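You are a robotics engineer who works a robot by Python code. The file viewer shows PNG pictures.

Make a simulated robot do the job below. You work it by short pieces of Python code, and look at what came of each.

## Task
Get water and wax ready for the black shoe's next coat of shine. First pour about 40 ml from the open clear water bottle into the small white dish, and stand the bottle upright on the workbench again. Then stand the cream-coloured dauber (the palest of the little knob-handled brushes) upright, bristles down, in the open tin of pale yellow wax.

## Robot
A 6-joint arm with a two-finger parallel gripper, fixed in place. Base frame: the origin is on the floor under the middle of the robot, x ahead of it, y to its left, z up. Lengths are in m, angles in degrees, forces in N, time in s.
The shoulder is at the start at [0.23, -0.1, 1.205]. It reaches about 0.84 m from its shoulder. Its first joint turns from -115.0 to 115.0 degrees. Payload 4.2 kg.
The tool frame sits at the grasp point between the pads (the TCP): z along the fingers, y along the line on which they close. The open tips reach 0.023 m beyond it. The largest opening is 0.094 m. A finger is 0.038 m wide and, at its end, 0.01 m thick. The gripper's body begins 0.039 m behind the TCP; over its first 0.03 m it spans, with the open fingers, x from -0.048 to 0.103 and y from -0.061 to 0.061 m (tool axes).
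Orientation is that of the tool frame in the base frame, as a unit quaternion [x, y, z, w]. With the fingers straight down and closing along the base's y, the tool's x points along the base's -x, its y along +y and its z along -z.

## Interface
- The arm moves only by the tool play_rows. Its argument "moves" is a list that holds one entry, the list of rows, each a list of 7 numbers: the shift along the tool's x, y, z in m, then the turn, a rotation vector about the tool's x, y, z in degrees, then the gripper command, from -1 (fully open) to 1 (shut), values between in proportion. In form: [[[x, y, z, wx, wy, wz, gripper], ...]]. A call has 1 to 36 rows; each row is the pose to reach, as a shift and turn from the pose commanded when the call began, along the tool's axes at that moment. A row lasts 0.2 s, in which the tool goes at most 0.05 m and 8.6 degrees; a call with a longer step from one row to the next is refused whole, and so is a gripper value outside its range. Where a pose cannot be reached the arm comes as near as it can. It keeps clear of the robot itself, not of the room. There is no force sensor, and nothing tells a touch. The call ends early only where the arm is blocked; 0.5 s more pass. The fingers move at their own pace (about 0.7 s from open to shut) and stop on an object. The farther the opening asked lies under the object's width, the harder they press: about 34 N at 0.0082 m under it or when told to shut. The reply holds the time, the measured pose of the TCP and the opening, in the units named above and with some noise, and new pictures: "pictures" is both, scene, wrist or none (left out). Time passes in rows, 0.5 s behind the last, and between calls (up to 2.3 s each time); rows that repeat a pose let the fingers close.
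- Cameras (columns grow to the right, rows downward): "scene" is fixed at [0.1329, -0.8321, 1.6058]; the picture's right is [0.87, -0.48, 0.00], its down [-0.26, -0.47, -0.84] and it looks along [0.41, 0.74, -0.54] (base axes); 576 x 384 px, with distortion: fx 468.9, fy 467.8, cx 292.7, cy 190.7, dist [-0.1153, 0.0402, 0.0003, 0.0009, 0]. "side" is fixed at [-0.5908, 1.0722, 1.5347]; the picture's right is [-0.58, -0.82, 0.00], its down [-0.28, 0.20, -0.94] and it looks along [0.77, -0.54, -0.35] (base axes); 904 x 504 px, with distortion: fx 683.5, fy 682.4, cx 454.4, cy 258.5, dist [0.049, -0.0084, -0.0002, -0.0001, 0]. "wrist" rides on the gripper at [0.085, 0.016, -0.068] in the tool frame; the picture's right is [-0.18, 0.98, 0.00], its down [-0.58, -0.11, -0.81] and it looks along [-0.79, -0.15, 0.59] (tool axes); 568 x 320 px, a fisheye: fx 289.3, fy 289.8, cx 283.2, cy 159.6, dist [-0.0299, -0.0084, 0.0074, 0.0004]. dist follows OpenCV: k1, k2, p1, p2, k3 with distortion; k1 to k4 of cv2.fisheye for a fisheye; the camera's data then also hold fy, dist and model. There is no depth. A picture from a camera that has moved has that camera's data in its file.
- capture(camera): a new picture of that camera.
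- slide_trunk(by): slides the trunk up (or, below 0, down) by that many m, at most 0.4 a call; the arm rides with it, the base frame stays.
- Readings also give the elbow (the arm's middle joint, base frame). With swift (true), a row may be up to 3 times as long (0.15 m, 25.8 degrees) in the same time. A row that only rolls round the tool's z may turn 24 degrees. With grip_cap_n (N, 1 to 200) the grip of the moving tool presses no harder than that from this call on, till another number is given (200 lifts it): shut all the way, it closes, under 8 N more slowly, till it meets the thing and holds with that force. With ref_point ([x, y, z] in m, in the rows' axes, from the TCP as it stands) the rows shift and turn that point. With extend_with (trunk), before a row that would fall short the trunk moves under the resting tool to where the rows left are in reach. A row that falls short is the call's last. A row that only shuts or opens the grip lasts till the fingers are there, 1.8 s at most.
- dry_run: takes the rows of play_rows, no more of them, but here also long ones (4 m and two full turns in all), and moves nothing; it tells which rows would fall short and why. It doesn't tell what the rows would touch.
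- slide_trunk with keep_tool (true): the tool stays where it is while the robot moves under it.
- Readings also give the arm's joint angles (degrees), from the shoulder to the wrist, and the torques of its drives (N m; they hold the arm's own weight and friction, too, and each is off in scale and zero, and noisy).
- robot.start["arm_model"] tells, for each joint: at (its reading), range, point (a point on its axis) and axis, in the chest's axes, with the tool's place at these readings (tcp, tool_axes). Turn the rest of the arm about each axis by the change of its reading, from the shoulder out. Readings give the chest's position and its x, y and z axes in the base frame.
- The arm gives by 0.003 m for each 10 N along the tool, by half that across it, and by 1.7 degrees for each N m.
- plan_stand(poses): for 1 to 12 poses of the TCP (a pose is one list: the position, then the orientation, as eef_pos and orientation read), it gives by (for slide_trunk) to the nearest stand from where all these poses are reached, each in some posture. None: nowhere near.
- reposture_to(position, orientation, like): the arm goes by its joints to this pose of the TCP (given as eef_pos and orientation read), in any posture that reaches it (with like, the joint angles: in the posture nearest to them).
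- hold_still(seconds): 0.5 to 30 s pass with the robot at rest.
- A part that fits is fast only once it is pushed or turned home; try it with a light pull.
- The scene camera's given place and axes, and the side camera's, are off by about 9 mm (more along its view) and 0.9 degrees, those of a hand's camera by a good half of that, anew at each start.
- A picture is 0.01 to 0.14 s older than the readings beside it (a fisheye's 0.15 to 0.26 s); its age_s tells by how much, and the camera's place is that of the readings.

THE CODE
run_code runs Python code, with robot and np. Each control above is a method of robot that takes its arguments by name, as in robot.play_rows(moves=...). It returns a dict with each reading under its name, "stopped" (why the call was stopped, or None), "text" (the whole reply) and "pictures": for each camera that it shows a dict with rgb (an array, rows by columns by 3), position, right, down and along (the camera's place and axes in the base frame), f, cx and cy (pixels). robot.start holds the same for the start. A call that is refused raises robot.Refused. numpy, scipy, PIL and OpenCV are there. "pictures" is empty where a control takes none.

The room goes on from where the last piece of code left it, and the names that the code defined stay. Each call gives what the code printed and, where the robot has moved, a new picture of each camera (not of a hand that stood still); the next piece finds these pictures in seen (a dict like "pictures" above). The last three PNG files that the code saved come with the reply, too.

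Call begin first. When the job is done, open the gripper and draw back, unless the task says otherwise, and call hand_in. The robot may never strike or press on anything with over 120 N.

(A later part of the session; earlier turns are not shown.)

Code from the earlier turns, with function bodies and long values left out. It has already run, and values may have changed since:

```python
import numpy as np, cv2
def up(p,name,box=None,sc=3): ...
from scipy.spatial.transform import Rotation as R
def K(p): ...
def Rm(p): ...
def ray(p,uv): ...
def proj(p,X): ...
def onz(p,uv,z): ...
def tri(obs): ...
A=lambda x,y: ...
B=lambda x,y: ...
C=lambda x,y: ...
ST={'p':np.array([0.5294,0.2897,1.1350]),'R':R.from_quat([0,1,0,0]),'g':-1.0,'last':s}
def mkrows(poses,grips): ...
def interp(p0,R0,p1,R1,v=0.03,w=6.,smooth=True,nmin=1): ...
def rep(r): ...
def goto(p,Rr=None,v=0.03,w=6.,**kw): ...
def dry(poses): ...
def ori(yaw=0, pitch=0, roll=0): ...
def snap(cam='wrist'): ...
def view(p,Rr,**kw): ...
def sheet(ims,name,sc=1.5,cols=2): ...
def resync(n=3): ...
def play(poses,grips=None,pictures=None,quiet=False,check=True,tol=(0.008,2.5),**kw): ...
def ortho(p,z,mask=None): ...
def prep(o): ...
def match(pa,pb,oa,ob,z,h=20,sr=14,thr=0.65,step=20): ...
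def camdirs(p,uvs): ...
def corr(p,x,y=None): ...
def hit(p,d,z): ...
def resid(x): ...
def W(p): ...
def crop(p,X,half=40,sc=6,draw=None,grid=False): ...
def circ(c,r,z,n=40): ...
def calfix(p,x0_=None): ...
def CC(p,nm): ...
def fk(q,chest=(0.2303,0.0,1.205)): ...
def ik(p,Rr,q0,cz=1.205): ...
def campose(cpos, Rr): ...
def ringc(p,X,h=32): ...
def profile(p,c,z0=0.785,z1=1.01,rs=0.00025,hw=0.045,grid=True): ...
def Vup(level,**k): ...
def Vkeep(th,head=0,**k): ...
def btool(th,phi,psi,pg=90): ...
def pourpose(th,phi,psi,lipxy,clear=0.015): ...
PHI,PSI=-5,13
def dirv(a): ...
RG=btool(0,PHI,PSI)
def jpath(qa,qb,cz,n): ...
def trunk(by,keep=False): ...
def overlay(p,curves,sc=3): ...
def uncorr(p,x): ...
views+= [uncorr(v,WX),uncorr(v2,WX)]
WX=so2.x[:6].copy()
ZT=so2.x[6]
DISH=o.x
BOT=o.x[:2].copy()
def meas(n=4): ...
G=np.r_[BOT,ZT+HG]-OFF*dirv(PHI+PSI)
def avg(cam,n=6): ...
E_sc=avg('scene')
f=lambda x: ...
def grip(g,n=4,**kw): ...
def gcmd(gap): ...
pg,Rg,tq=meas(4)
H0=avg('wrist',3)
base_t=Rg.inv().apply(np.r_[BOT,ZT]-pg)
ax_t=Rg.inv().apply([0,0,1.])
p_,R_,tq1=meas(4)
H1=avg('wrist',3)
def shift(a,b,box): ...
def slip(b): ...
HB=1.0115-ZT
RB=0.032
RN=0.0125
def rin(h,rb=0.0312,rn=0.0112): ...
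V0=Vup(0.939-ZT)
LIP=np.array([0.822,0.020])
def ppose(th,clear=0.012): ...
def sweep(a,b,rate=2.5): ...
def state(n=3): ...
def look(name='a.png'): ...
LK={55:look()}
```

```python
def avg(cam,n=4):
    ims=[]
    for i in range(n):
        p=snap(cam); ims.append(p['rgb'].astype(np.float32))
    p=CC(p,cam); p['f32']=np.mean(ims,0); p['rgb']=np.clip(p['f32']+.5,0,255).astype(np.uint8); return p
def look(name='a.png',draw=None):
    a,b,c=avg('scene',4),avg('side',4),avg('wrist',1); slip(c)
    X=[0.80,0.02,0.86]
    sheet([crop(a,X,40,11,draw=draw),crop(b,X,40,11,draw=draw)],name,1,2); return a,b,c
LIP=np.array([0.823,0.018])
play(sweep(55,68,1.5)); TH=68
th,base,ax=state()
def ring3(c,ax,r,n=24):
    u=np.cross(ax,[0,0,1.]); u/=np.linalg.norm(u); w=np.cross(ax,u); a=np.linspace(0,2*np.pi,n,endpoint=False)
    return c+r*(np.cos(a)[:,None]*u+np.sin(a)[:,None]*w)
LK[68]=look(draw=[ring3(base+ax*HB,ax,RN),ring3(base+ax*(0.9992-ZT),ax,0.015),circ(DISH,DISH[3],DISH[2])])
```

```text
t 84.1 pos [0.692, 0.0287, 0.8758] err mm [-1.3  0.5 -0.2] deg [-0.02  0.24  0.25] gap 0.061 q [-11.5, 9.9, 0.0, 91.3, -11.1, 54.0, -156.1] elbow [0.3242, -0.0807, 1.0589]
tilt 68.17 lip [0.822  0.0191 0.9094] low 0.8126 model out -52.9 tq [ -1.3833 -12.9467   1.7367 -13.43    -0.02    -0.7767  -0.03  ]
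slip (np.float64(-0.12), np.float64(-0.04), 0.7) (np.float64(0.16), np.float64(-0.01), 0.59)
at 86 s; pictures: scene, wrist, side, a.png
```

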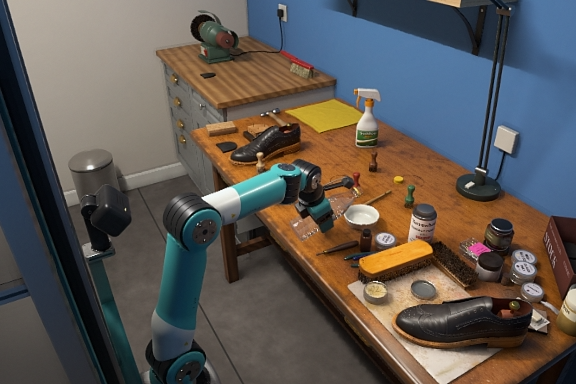

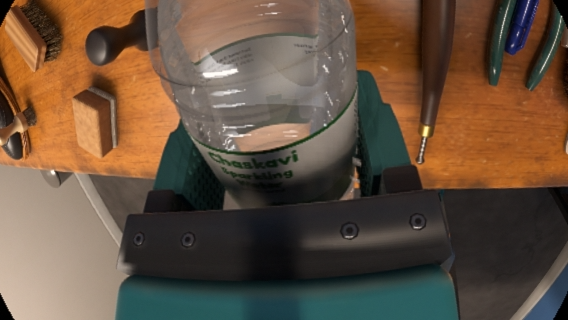

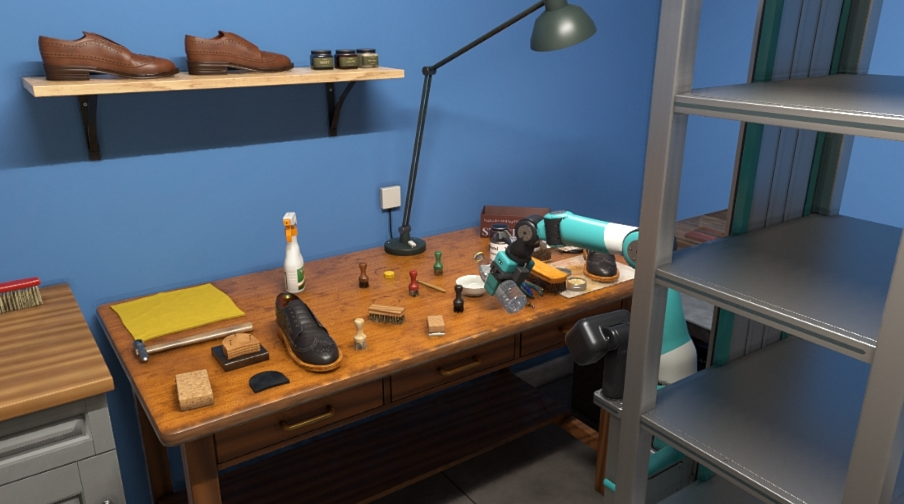

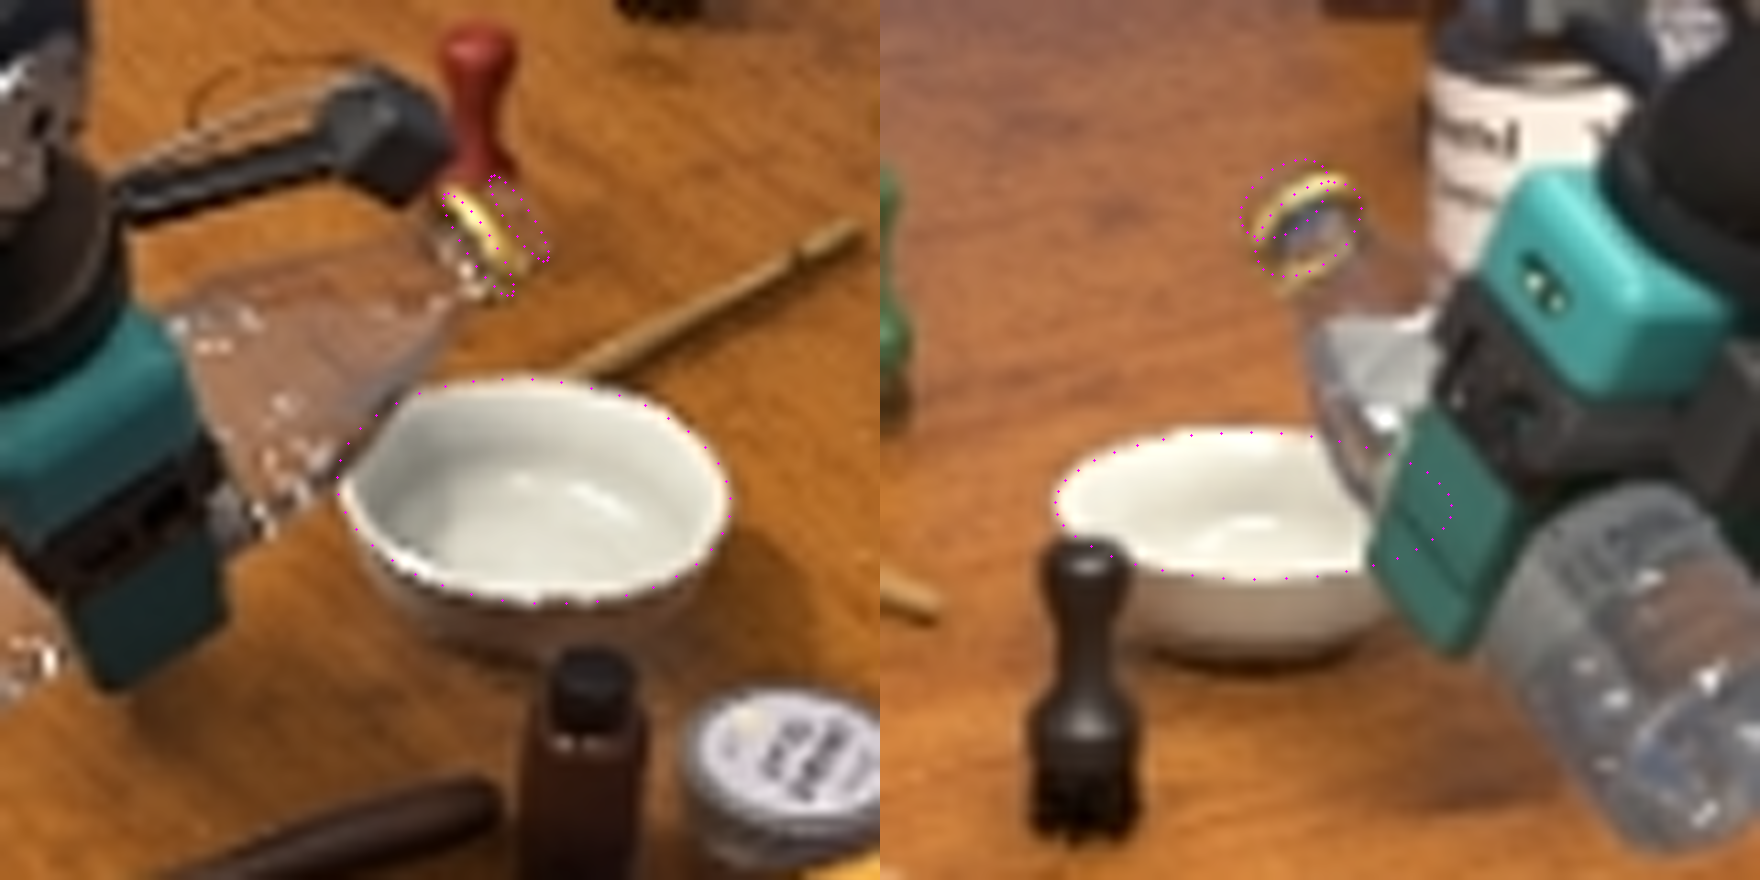

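```python
def step(to,rate=0.6,wait=0):
    global TH
    play(sweep(TH,to,rate),quiet=True); TH=to
    a0=avg('scene',2)
    if wait: ST['last']=robot.hold_still(seconds=wait)
    th,base,ax=state(2)
    a,b,c=avg('scene',4),avg('side',4),avg('wrist',1); return dict(th=th,a0=a0,sc=a,sd=b,wr=c,base=base,ax=ax)
X_=[0.815,0.02,0.85]
def show(L,name='a.png'):
    ims=[]
    for l in L: ims+=[crop(l['a0'],X_,28,9),crop(l['sc'],X_,28,9),crop(l['sd'],X_,28,9)]
    sheet(ims,name,1,3)
SP=[step(71),step(73)]
show(SP)
```

```text
tilt 70.98 lip [0.8223 0.0198 0.8979] low 0.8105 model out -39.0 tq [ -1.255 -13.295   1.585 -13.335  -0.055  -0.685  -0.04 ]
tilt 72.84 lip [0.8215 0.0194 0.8921] low 0.811 model out -26.9 tq [ -1.41  -13.43    1.77  -13.175  -0.06   -0.61   -0.03 ]
at 91 s; pictures: scene, wrist, side, a.png
```

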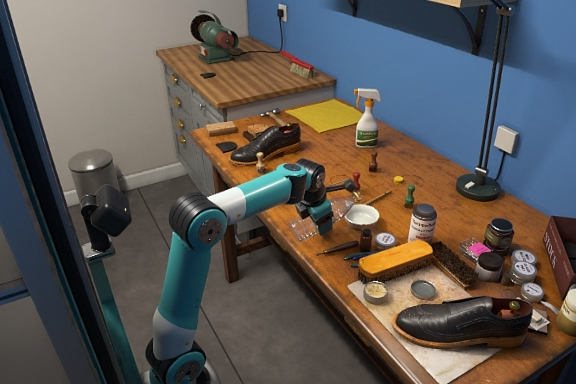

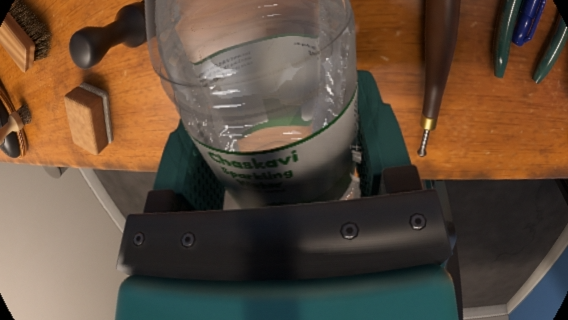

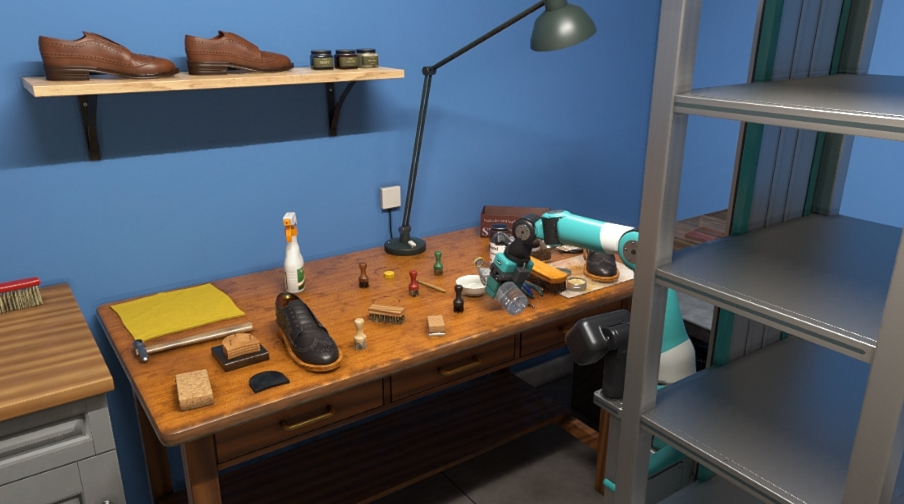

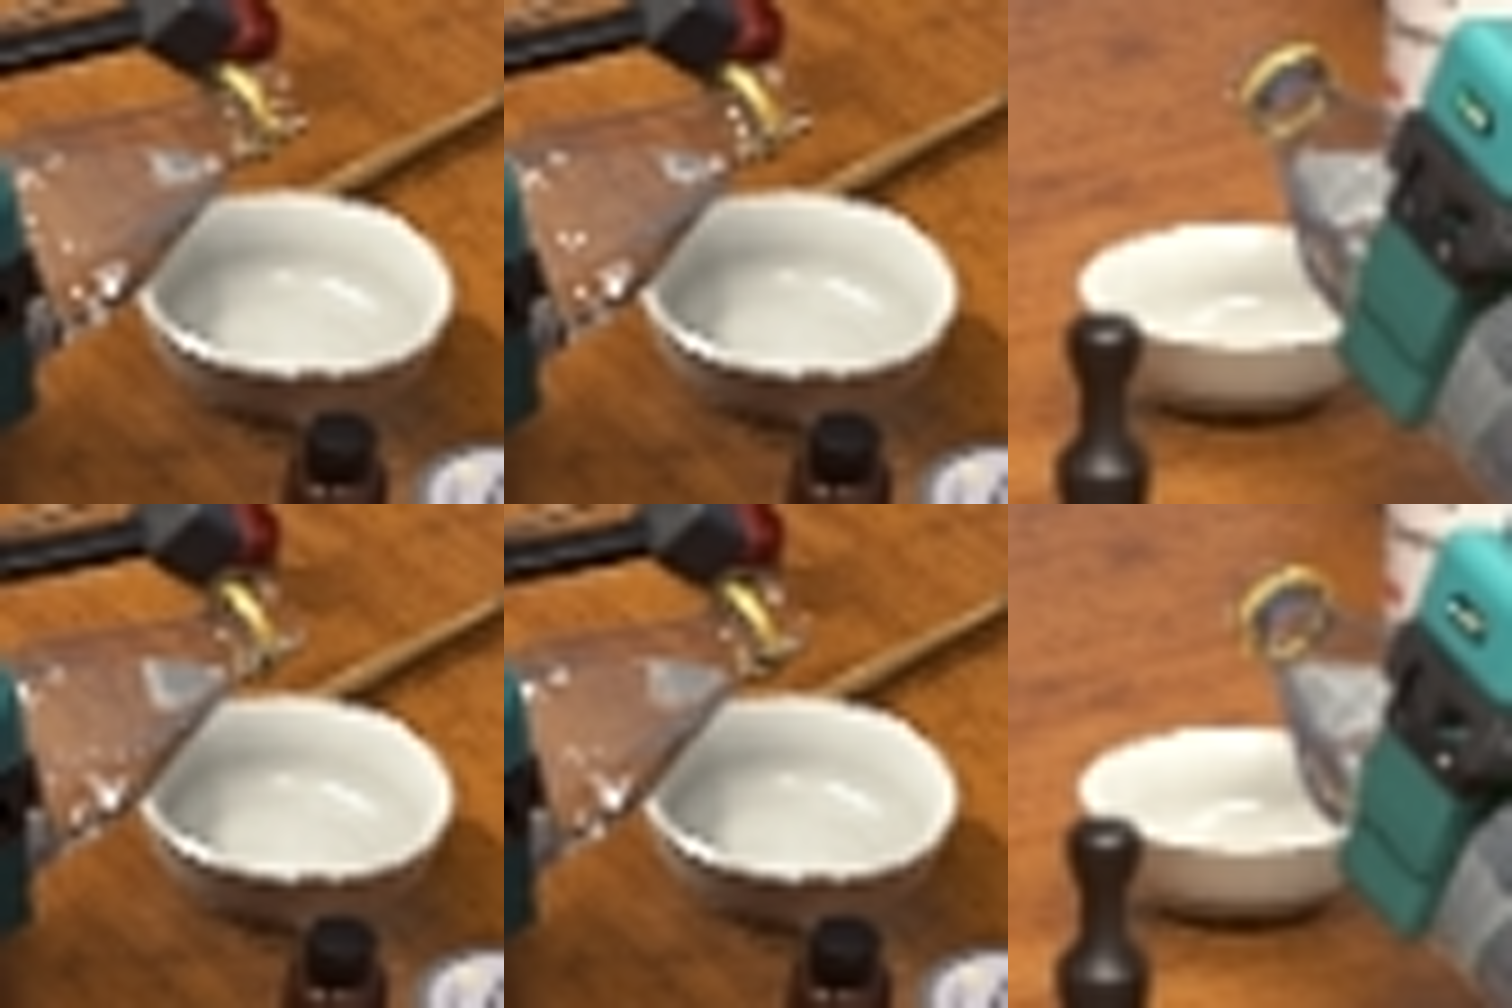

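```python
SP+=[step(74.5),step(76)]
show(SP[-2:])
```

```text
tilt 74.37 lip [0.8219 0.0184 0.886 ] low 0.8102 model out -14.5 tq [ -1.4   -13.47    1.745 -13.175  -0.07   -0.575  -0.035]
tilt 75.80 lip [0.8203 0.0189 0.8805] low 0.8096 model out -0.2 tq [ -1.26  -13.515   1.71  -13.06   -0.09   -0.55   -0.035]
at 97 s; pictures: scene, wrist, side, a.png
```

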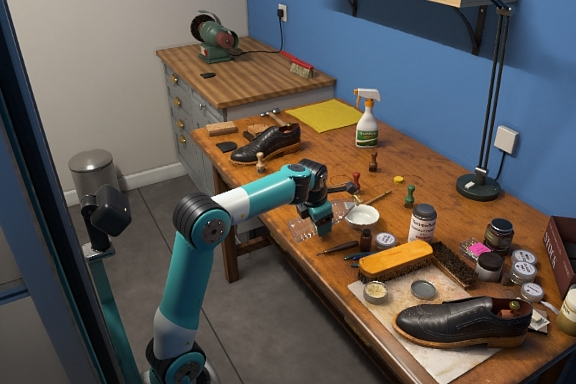

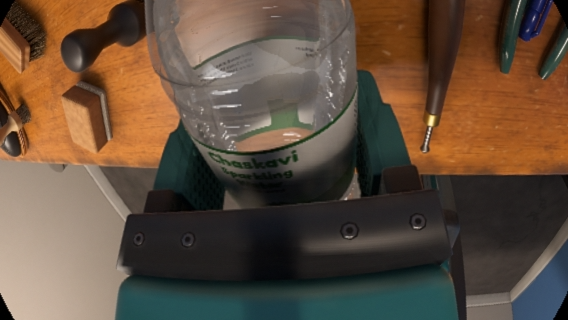

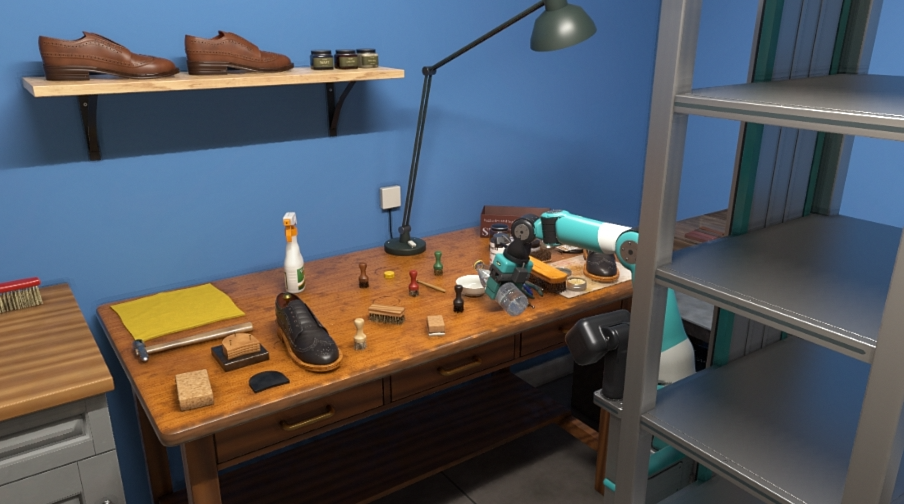

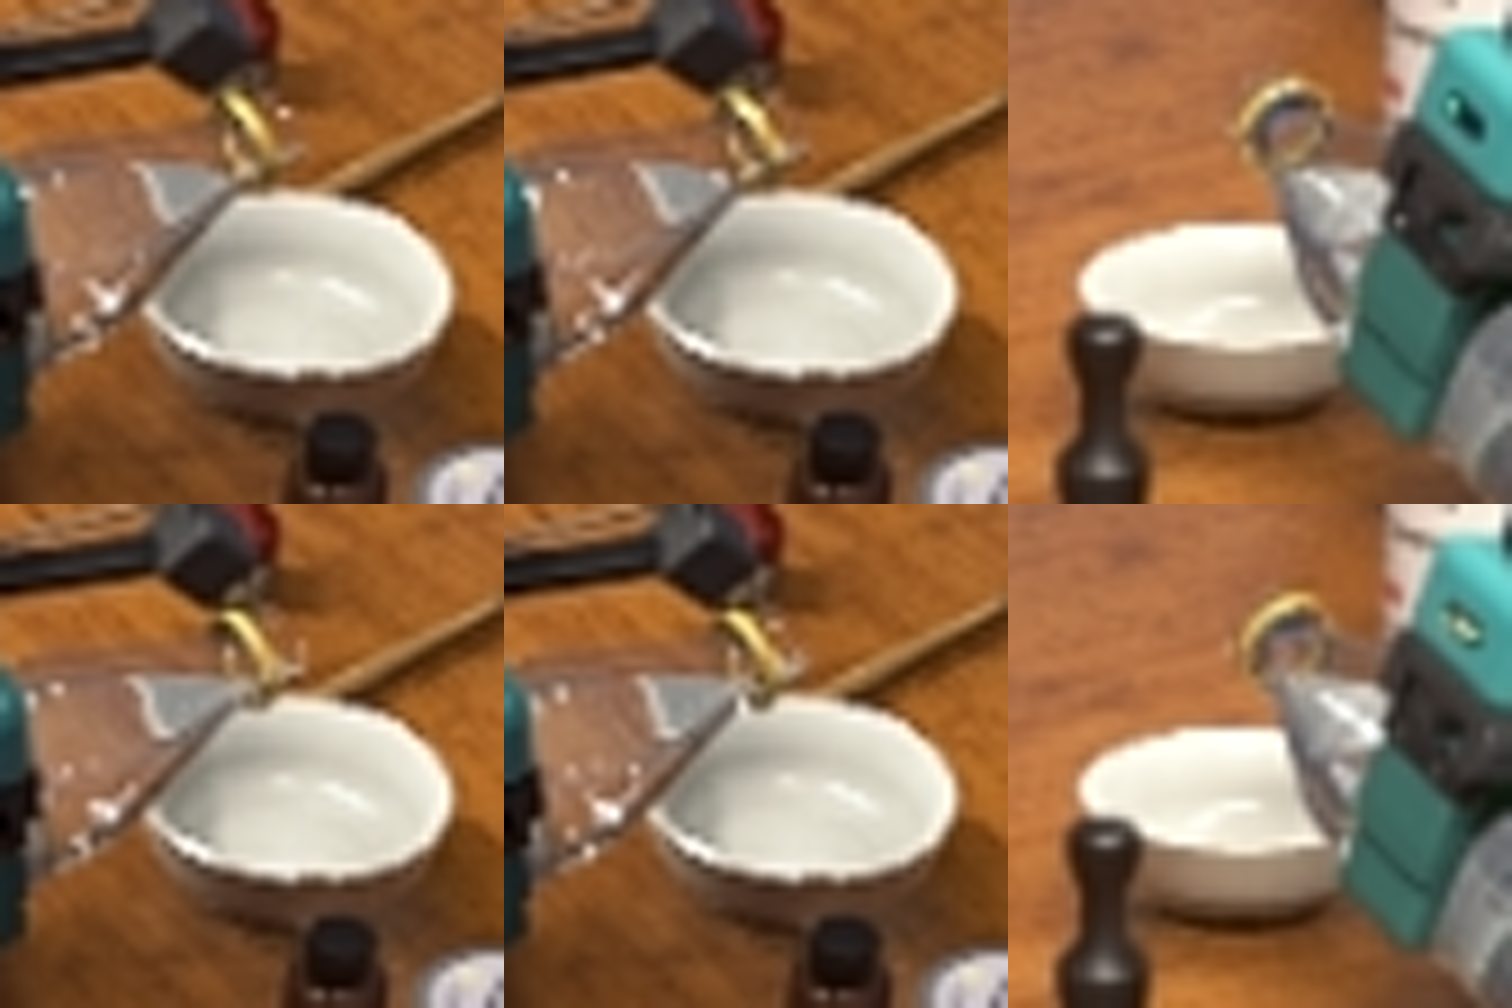

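```python
SP+=[step(77.2,wait=1)]
show(SP[-2:])
```

```text
tilt 77.08 lip [0.8221 0.02   0.8768] low 0.8104 model out 15.4 tq [ -1.235 -13.975   1.83  -12.865  -0.095  -0.525  -0.045]
at 100 s; pictures: scene, wrist, side, a.png
```

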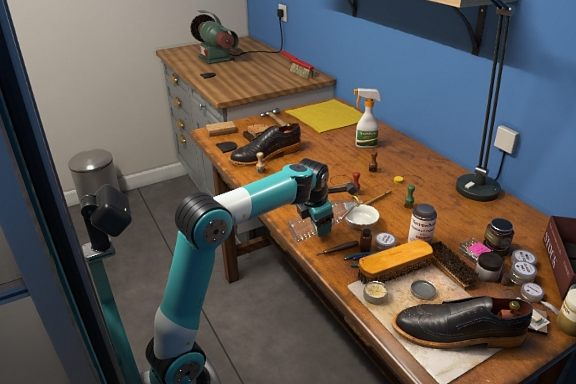

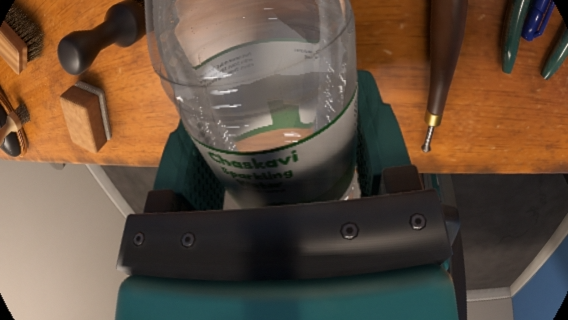

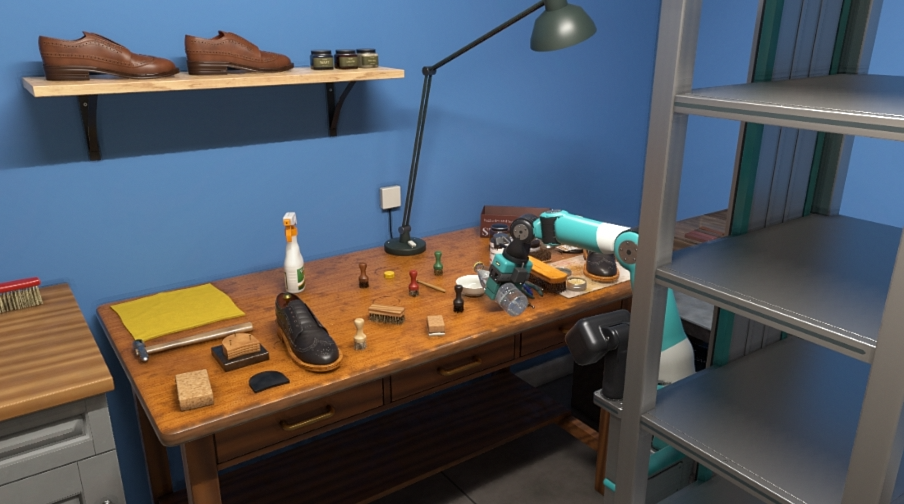

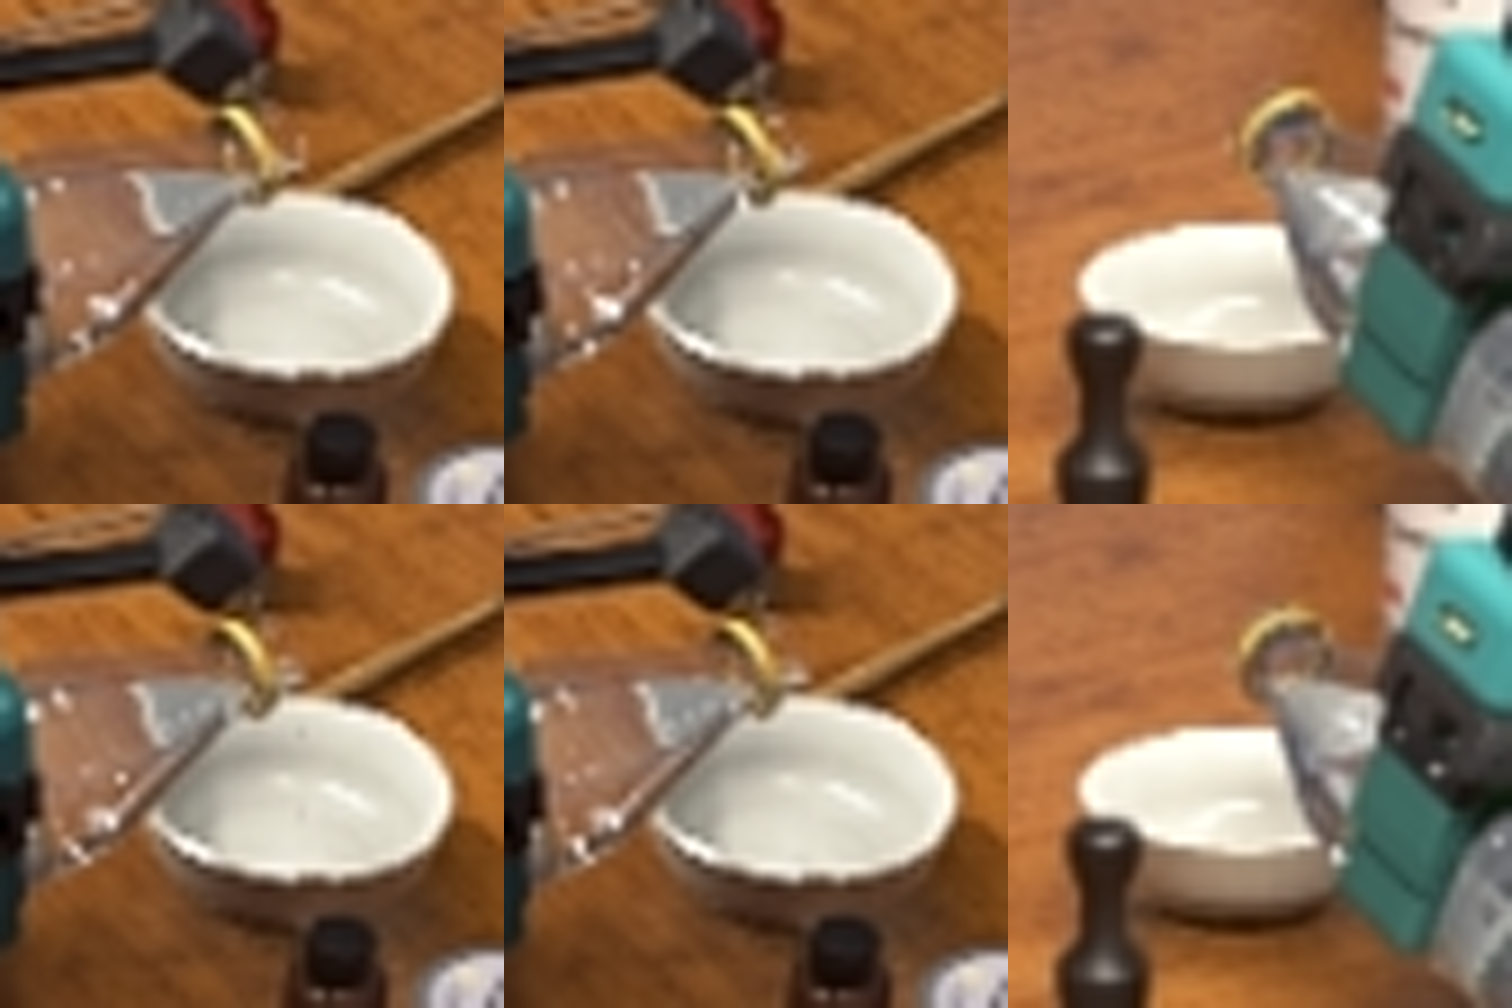

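```python
SP+=[step(78.3,wait=2)]
show(SP[-1:])
def dif(a,b,k=4):
    q=dict(a); q['rgb']=np.clip(128+k*(a['f32']-b['f32']),0,255).astype(np.uint8); return q
ref=SP[3]
sheet([crop(dif(l[k],ref['sc']),X_,28,9) for l in SP[-2:] for k in ('a0','sc')],'b.png',1,2)
```

```text
tilt 78.43 lip [0.823  0.0199 0.8711] low 0.8096 model out 35.9 tq [ -1.445 -14.15    1.705 -12.875  -0.12   -0.465  -0.05 ]
at 104 s; pictures: scene, wrist, side, a.png, b.png
```

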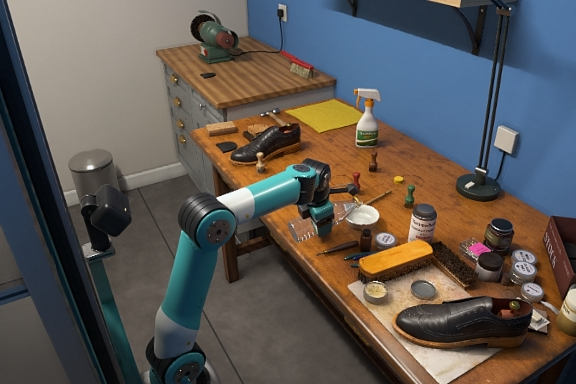

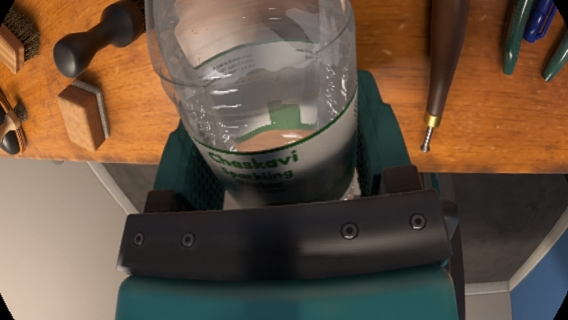

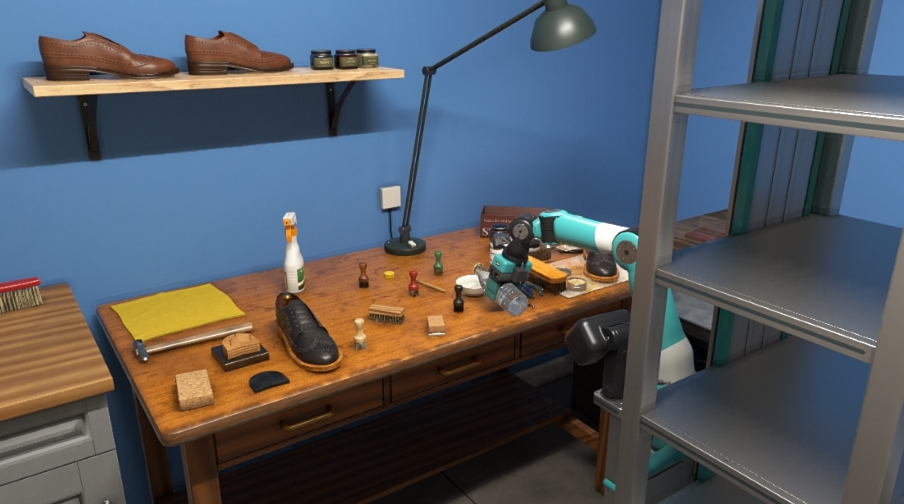

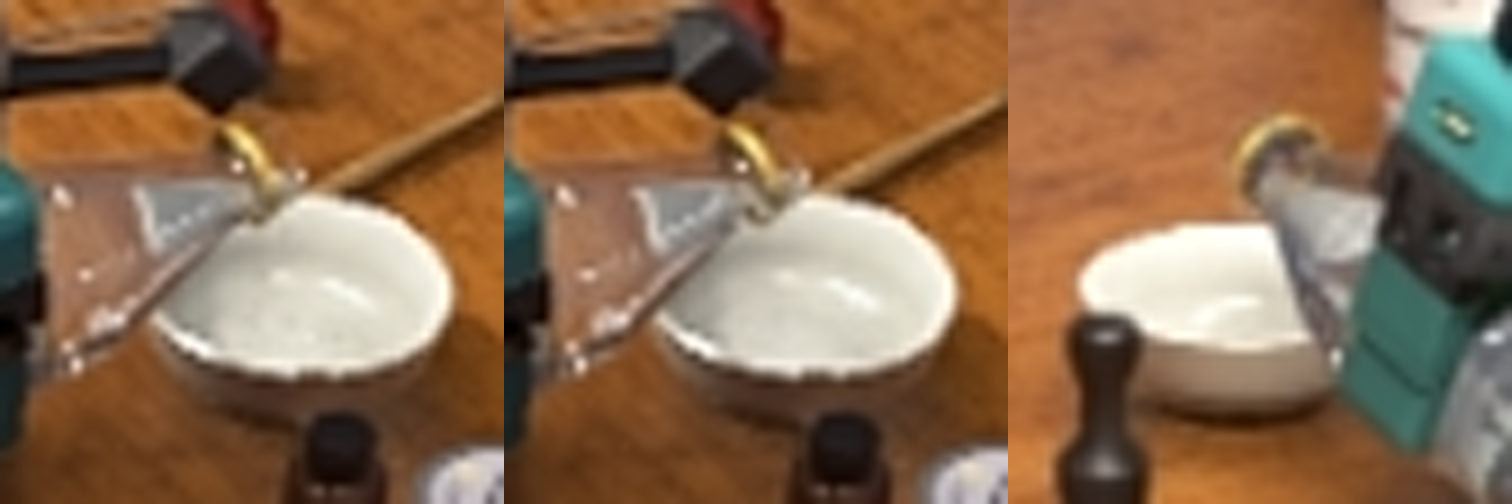

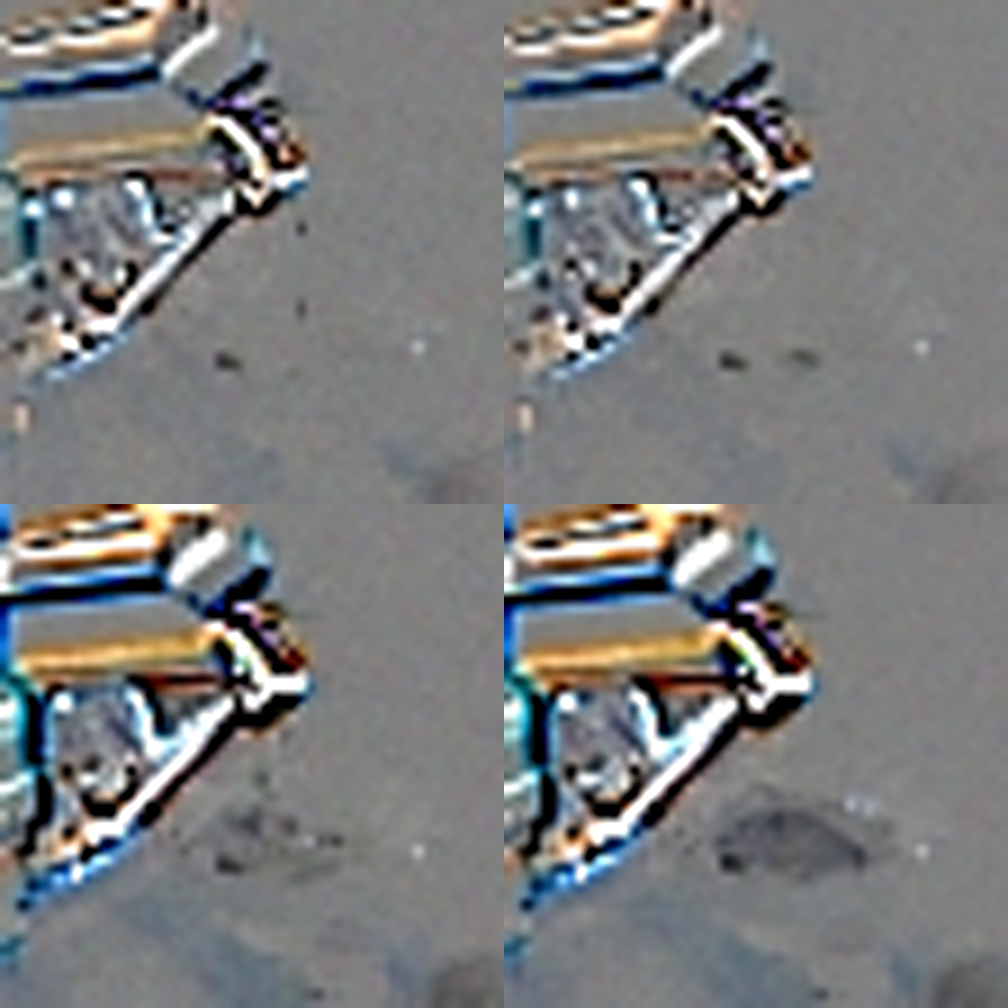

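```python
play(sweep(TH,68,1.5)); TH=68
ST['last']=robot.hold_still(seconds=1)
play(sweep(68,0,3)); TH=0
ST['last']=robot.hold_still(seconds=3)
p_,R_,tq=meas(4); print(tq,np.degrees((R_*RG.inv()).as_rotvec()))
H2=avg('wrist',4); slip(H2)
S2=avg('scene',6)
sheet([overlay(H1,[]),overlay(H2,[])],'a.png',1,1)
sheet([crop(E_sc,DISH[:3],28,9),crop(S2,DISH[:3],28,9),crop(dif(S2,E_sc),DISH[:3],28,9)],'b.png',1,3)
```

```text
t 109.2 pos [0.6919, 0.0284, 0.875] err mm [-1.4  0.2 -1. ] deg [-0.24  0.25  0.21] gap 0.061 q [-11.5, 9.9, 0.0, 91.3, -11.0, 54.0, -156.1] elbow [0.3234, -0.084, 1.0598]
t 117.4 pos [0.6844, 0.0207, 0.9083] err mm [-0.8  1.6 -1.5] deg [-0.33  0.14  0.11] gap 0.061 q [-23.7, -0.7, 0.0, 129.3, 19.6, -36.7, -168.3] elbow [0.2593, -0.0859, 1.0711]
[ -1.3225  -9.2575   1.745  -13.085    1.06    -1.96    -0.0475] [-0.4412  0.2128  0.0067]
slip (np.float64(0.06), np.float64(-0.11), 0.99) (np.float64(0.1), np.float64(-0.15), 0.98)
at 122 s; pictures: scene, wrist, side, a.png, b.png
```

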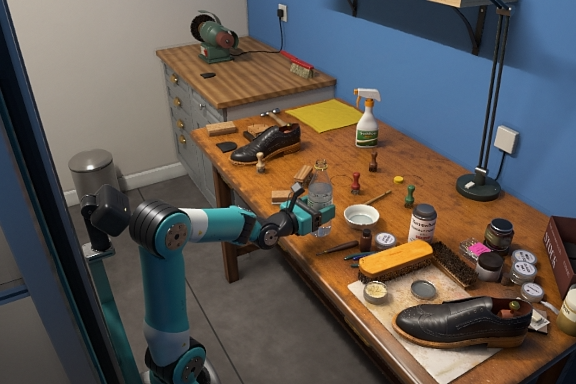

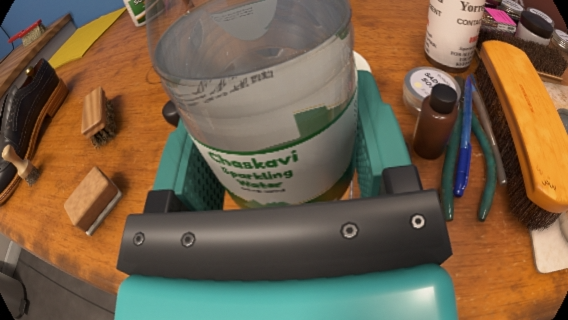

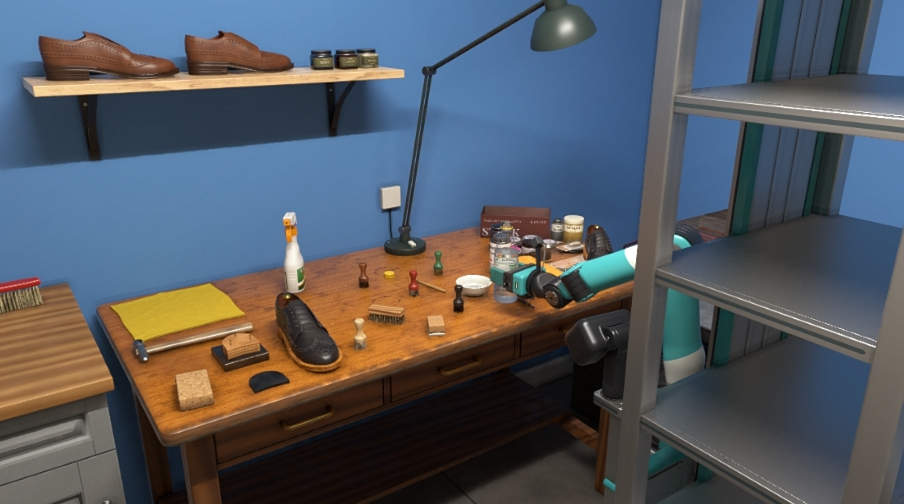

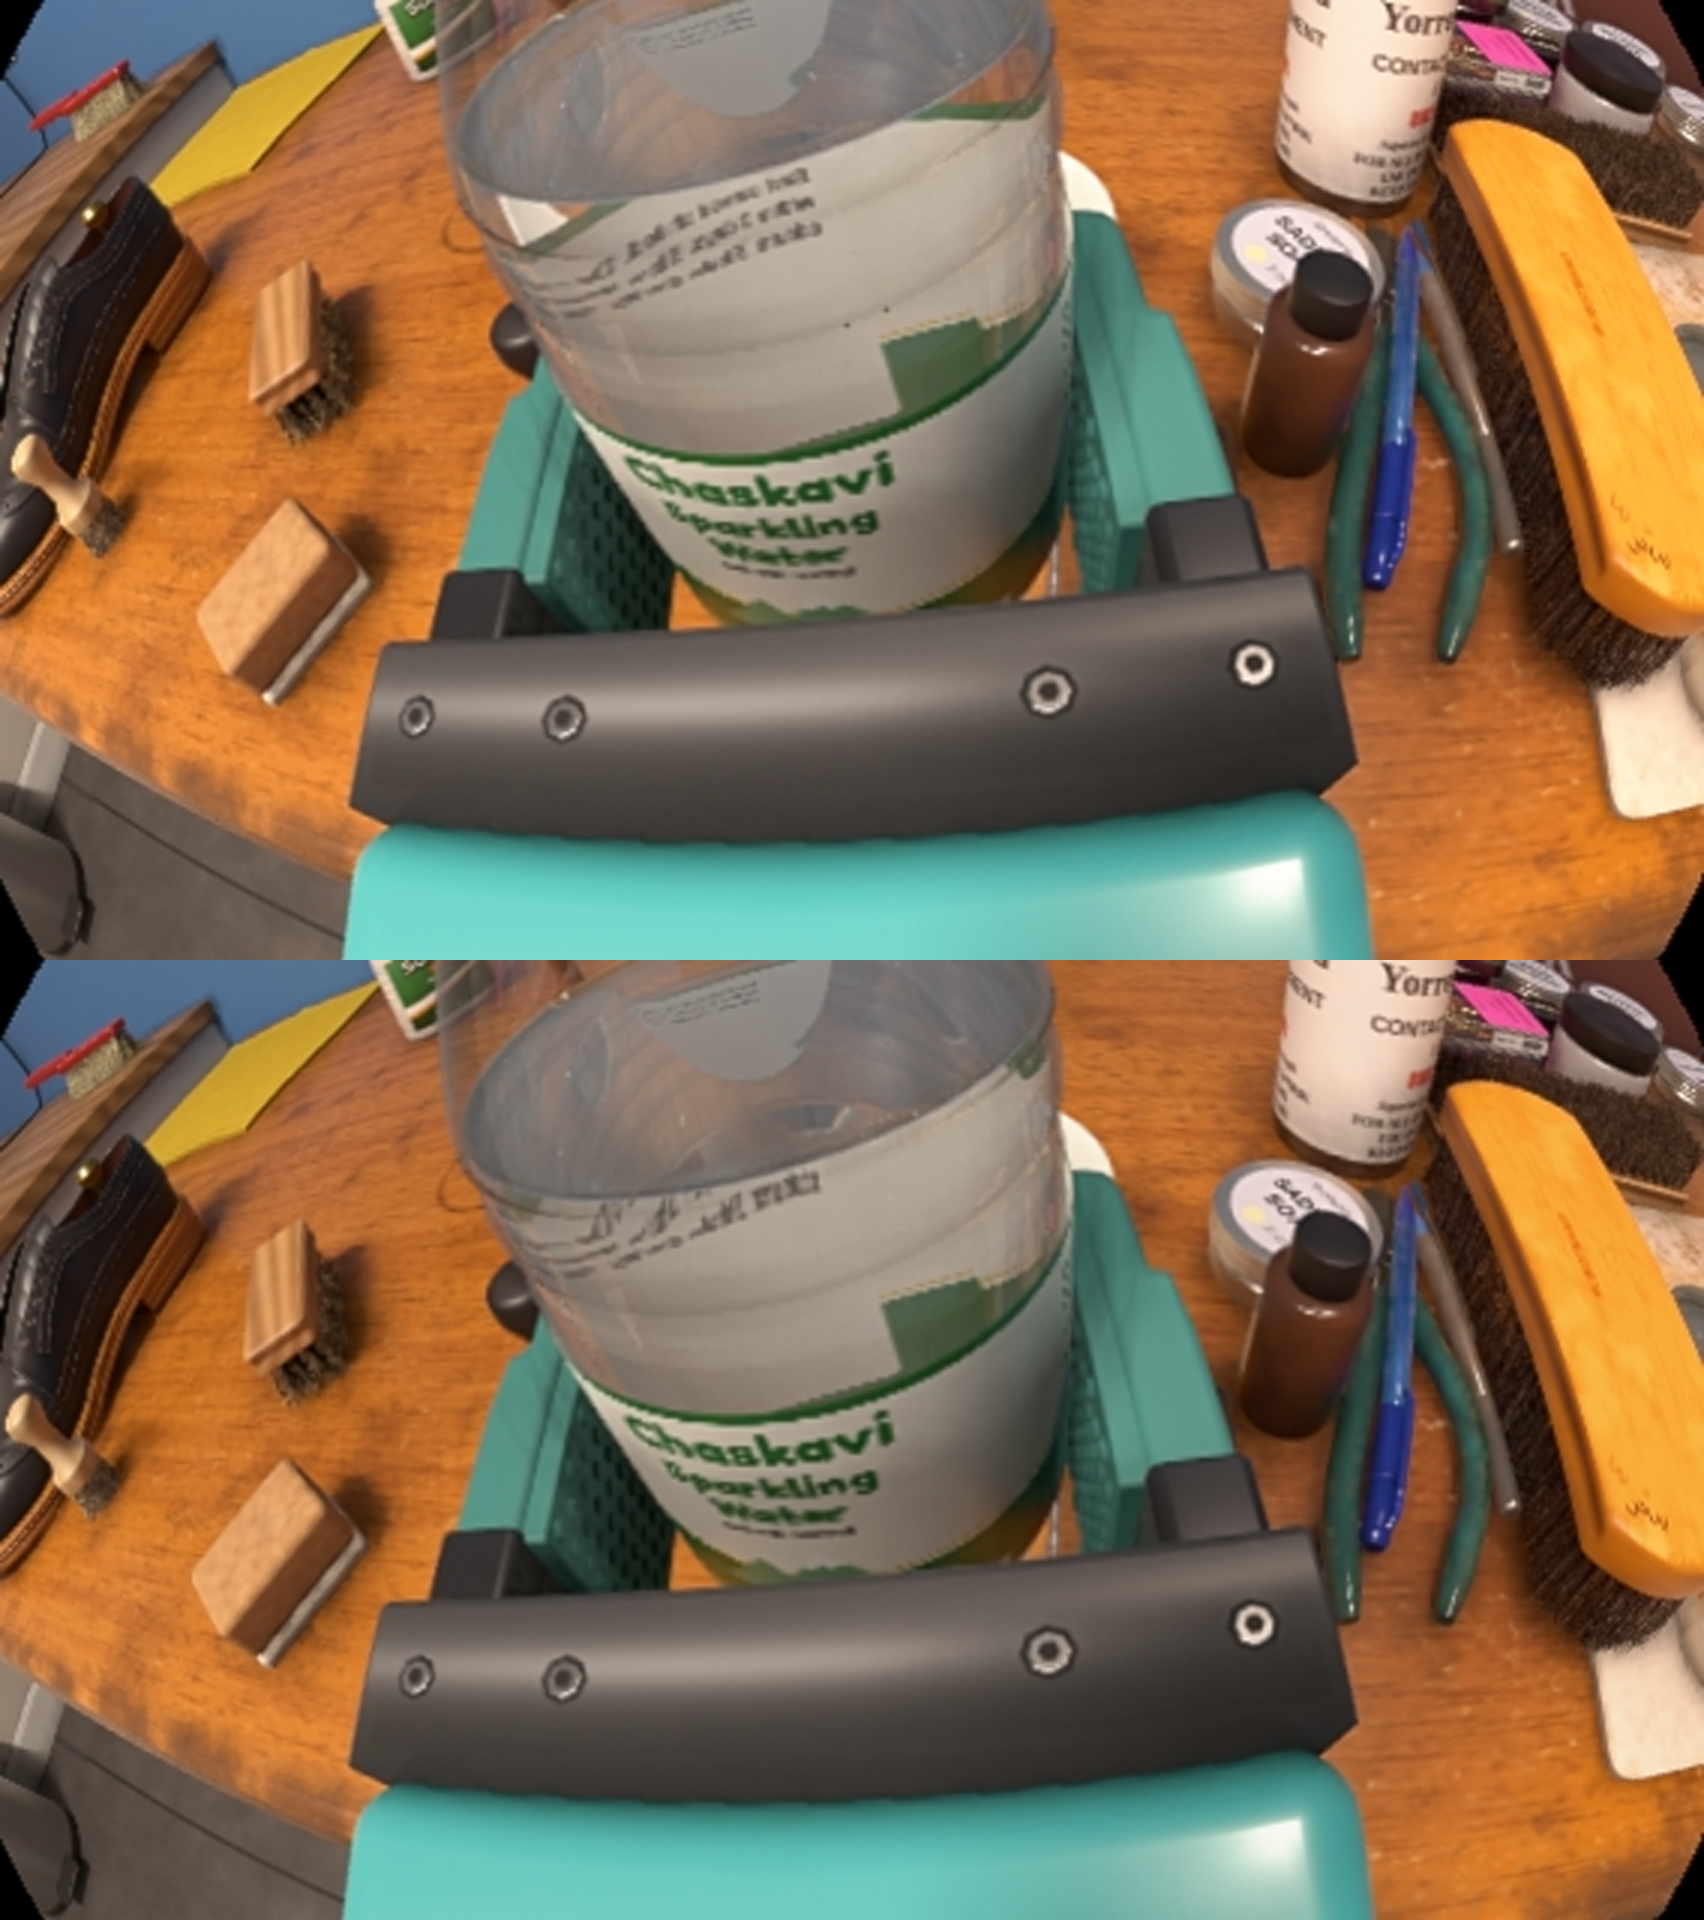

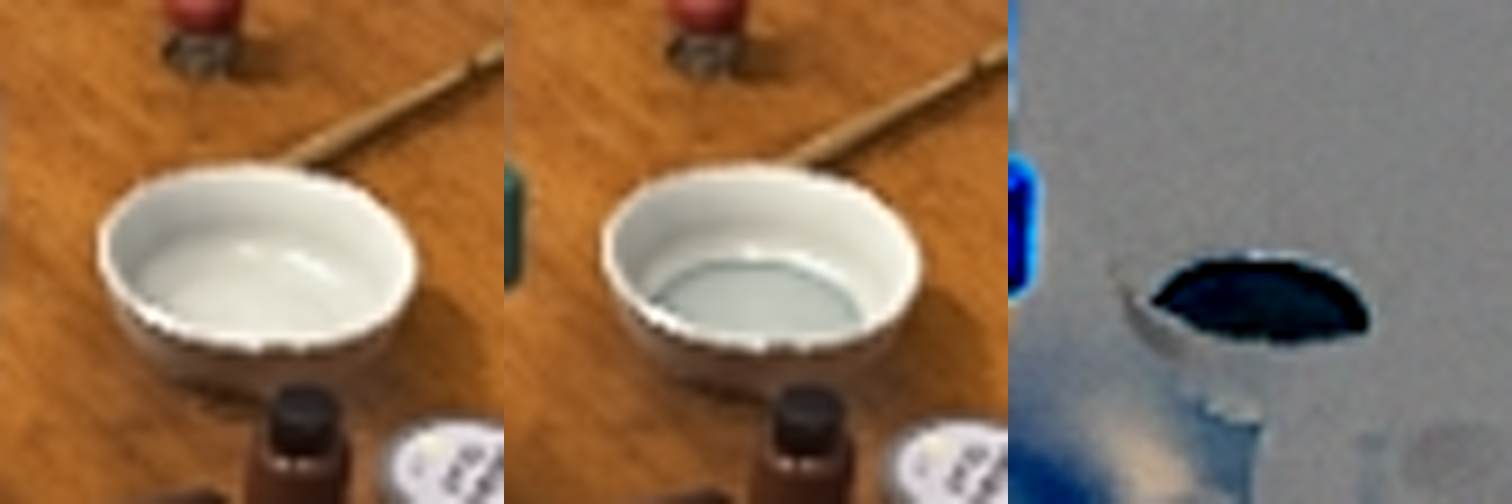

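```python
cp=np.mean([R.from_quat(p['r']['orientation']).inv().apply(p['position']-np.array(p['r']['eef_pos'])) for p in views],0)
cr=R.from_matrix([R.from_quat(p['r']['orientation']).inv().as_matrix()@Rm(p) for p in views]).mean().as_matrix()
CT=dict(views[0]); CT['position']=cp; CT['right'],CT['down'],CT['along']=cr.T; CT=corr(CT,WX); print(CT['position'])
def toolcam(p):
    q=dict(CT); q['rgb']=p['rgb']; q['f32']=p.get('f32',p['rgb']); return q
def bcirc(h,r,a=None,c=None):
    a=np.linspace(0,2*np.pi,120) if a is None else a; c=base_t if c is None else c
    return c+h*np.array([1,0,0])+r*np.stack([0*a,np.sin(a),-np.cos(a)],1)
# label top edge + water line from hand-picked/auto edges
def edgepts(p,h,r,a,pol,ch,w=8):
    g=cv2.GaussianBlur(ch.astype(np.float32),(0,0),0.7); uv=proj(CT,bcirc(h,r,a)); t=np.gradient(uv,axis=0); n=np.stack([-t[:,1],t[:,0]],1); n/=np.linalg.norm(n,axis=1)[:,None]
    n*=np.sign(n[len(n)//2,1]); ss=np.arange(-w,w,0.1); S=uv[:,None]+ss[None,:,None]*n[:,None]
    val=cv2.remap(g,S[...,0].astype(np.float32),S[...,1].astype(np.float32),cv2.INTER_CUBIC); d=(val[:,10:]-val[:,:-10])*pol
    k=d.argmax(1)+5; return S[np.arange(len(S)),k]
def unwrap(p,r=0.031,h0=0.105,h1=0.148,rs=0.0001):
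    hh,aa=np.meshgrid(np.arange(h1,h0,-rs),np.radians(np.arange(-60,85,0.25)),indexing='ij')
    X=base_t+np.stack([hh,r*np.sin(aa),-r*np.cos(aa)],-1).reshape(-1,3); uv=proj(CT,X).astype(np.float32).reshape(hh.shape+(2,))
    im=cv2.remap(p['rgb'],uv[...,0],uv[...,1],cv2.INTER_CUBIC); im=cv2.resize(im,None,fx=1,fy=2)
    for h in np.arange(0.106,h1,0.002):
        y=int(round((h1-h)/rs*2)); cv2.line(im,(0,y),(14,y),(0,255,255),1); cv2.putText(im,'%.0f'%(h*1e3),(16,y+4),0,0.4,(0,255,255),1); cv2.line(im,(285,y),(295,y),(0,255,255),1)
    return im
sheet([unwrap(H1),unwrap(H2)],'a.png',1,2)
```

```text
[ 0.094   0.0179 -0.0746]
at 122 s; pictures: a.png
```

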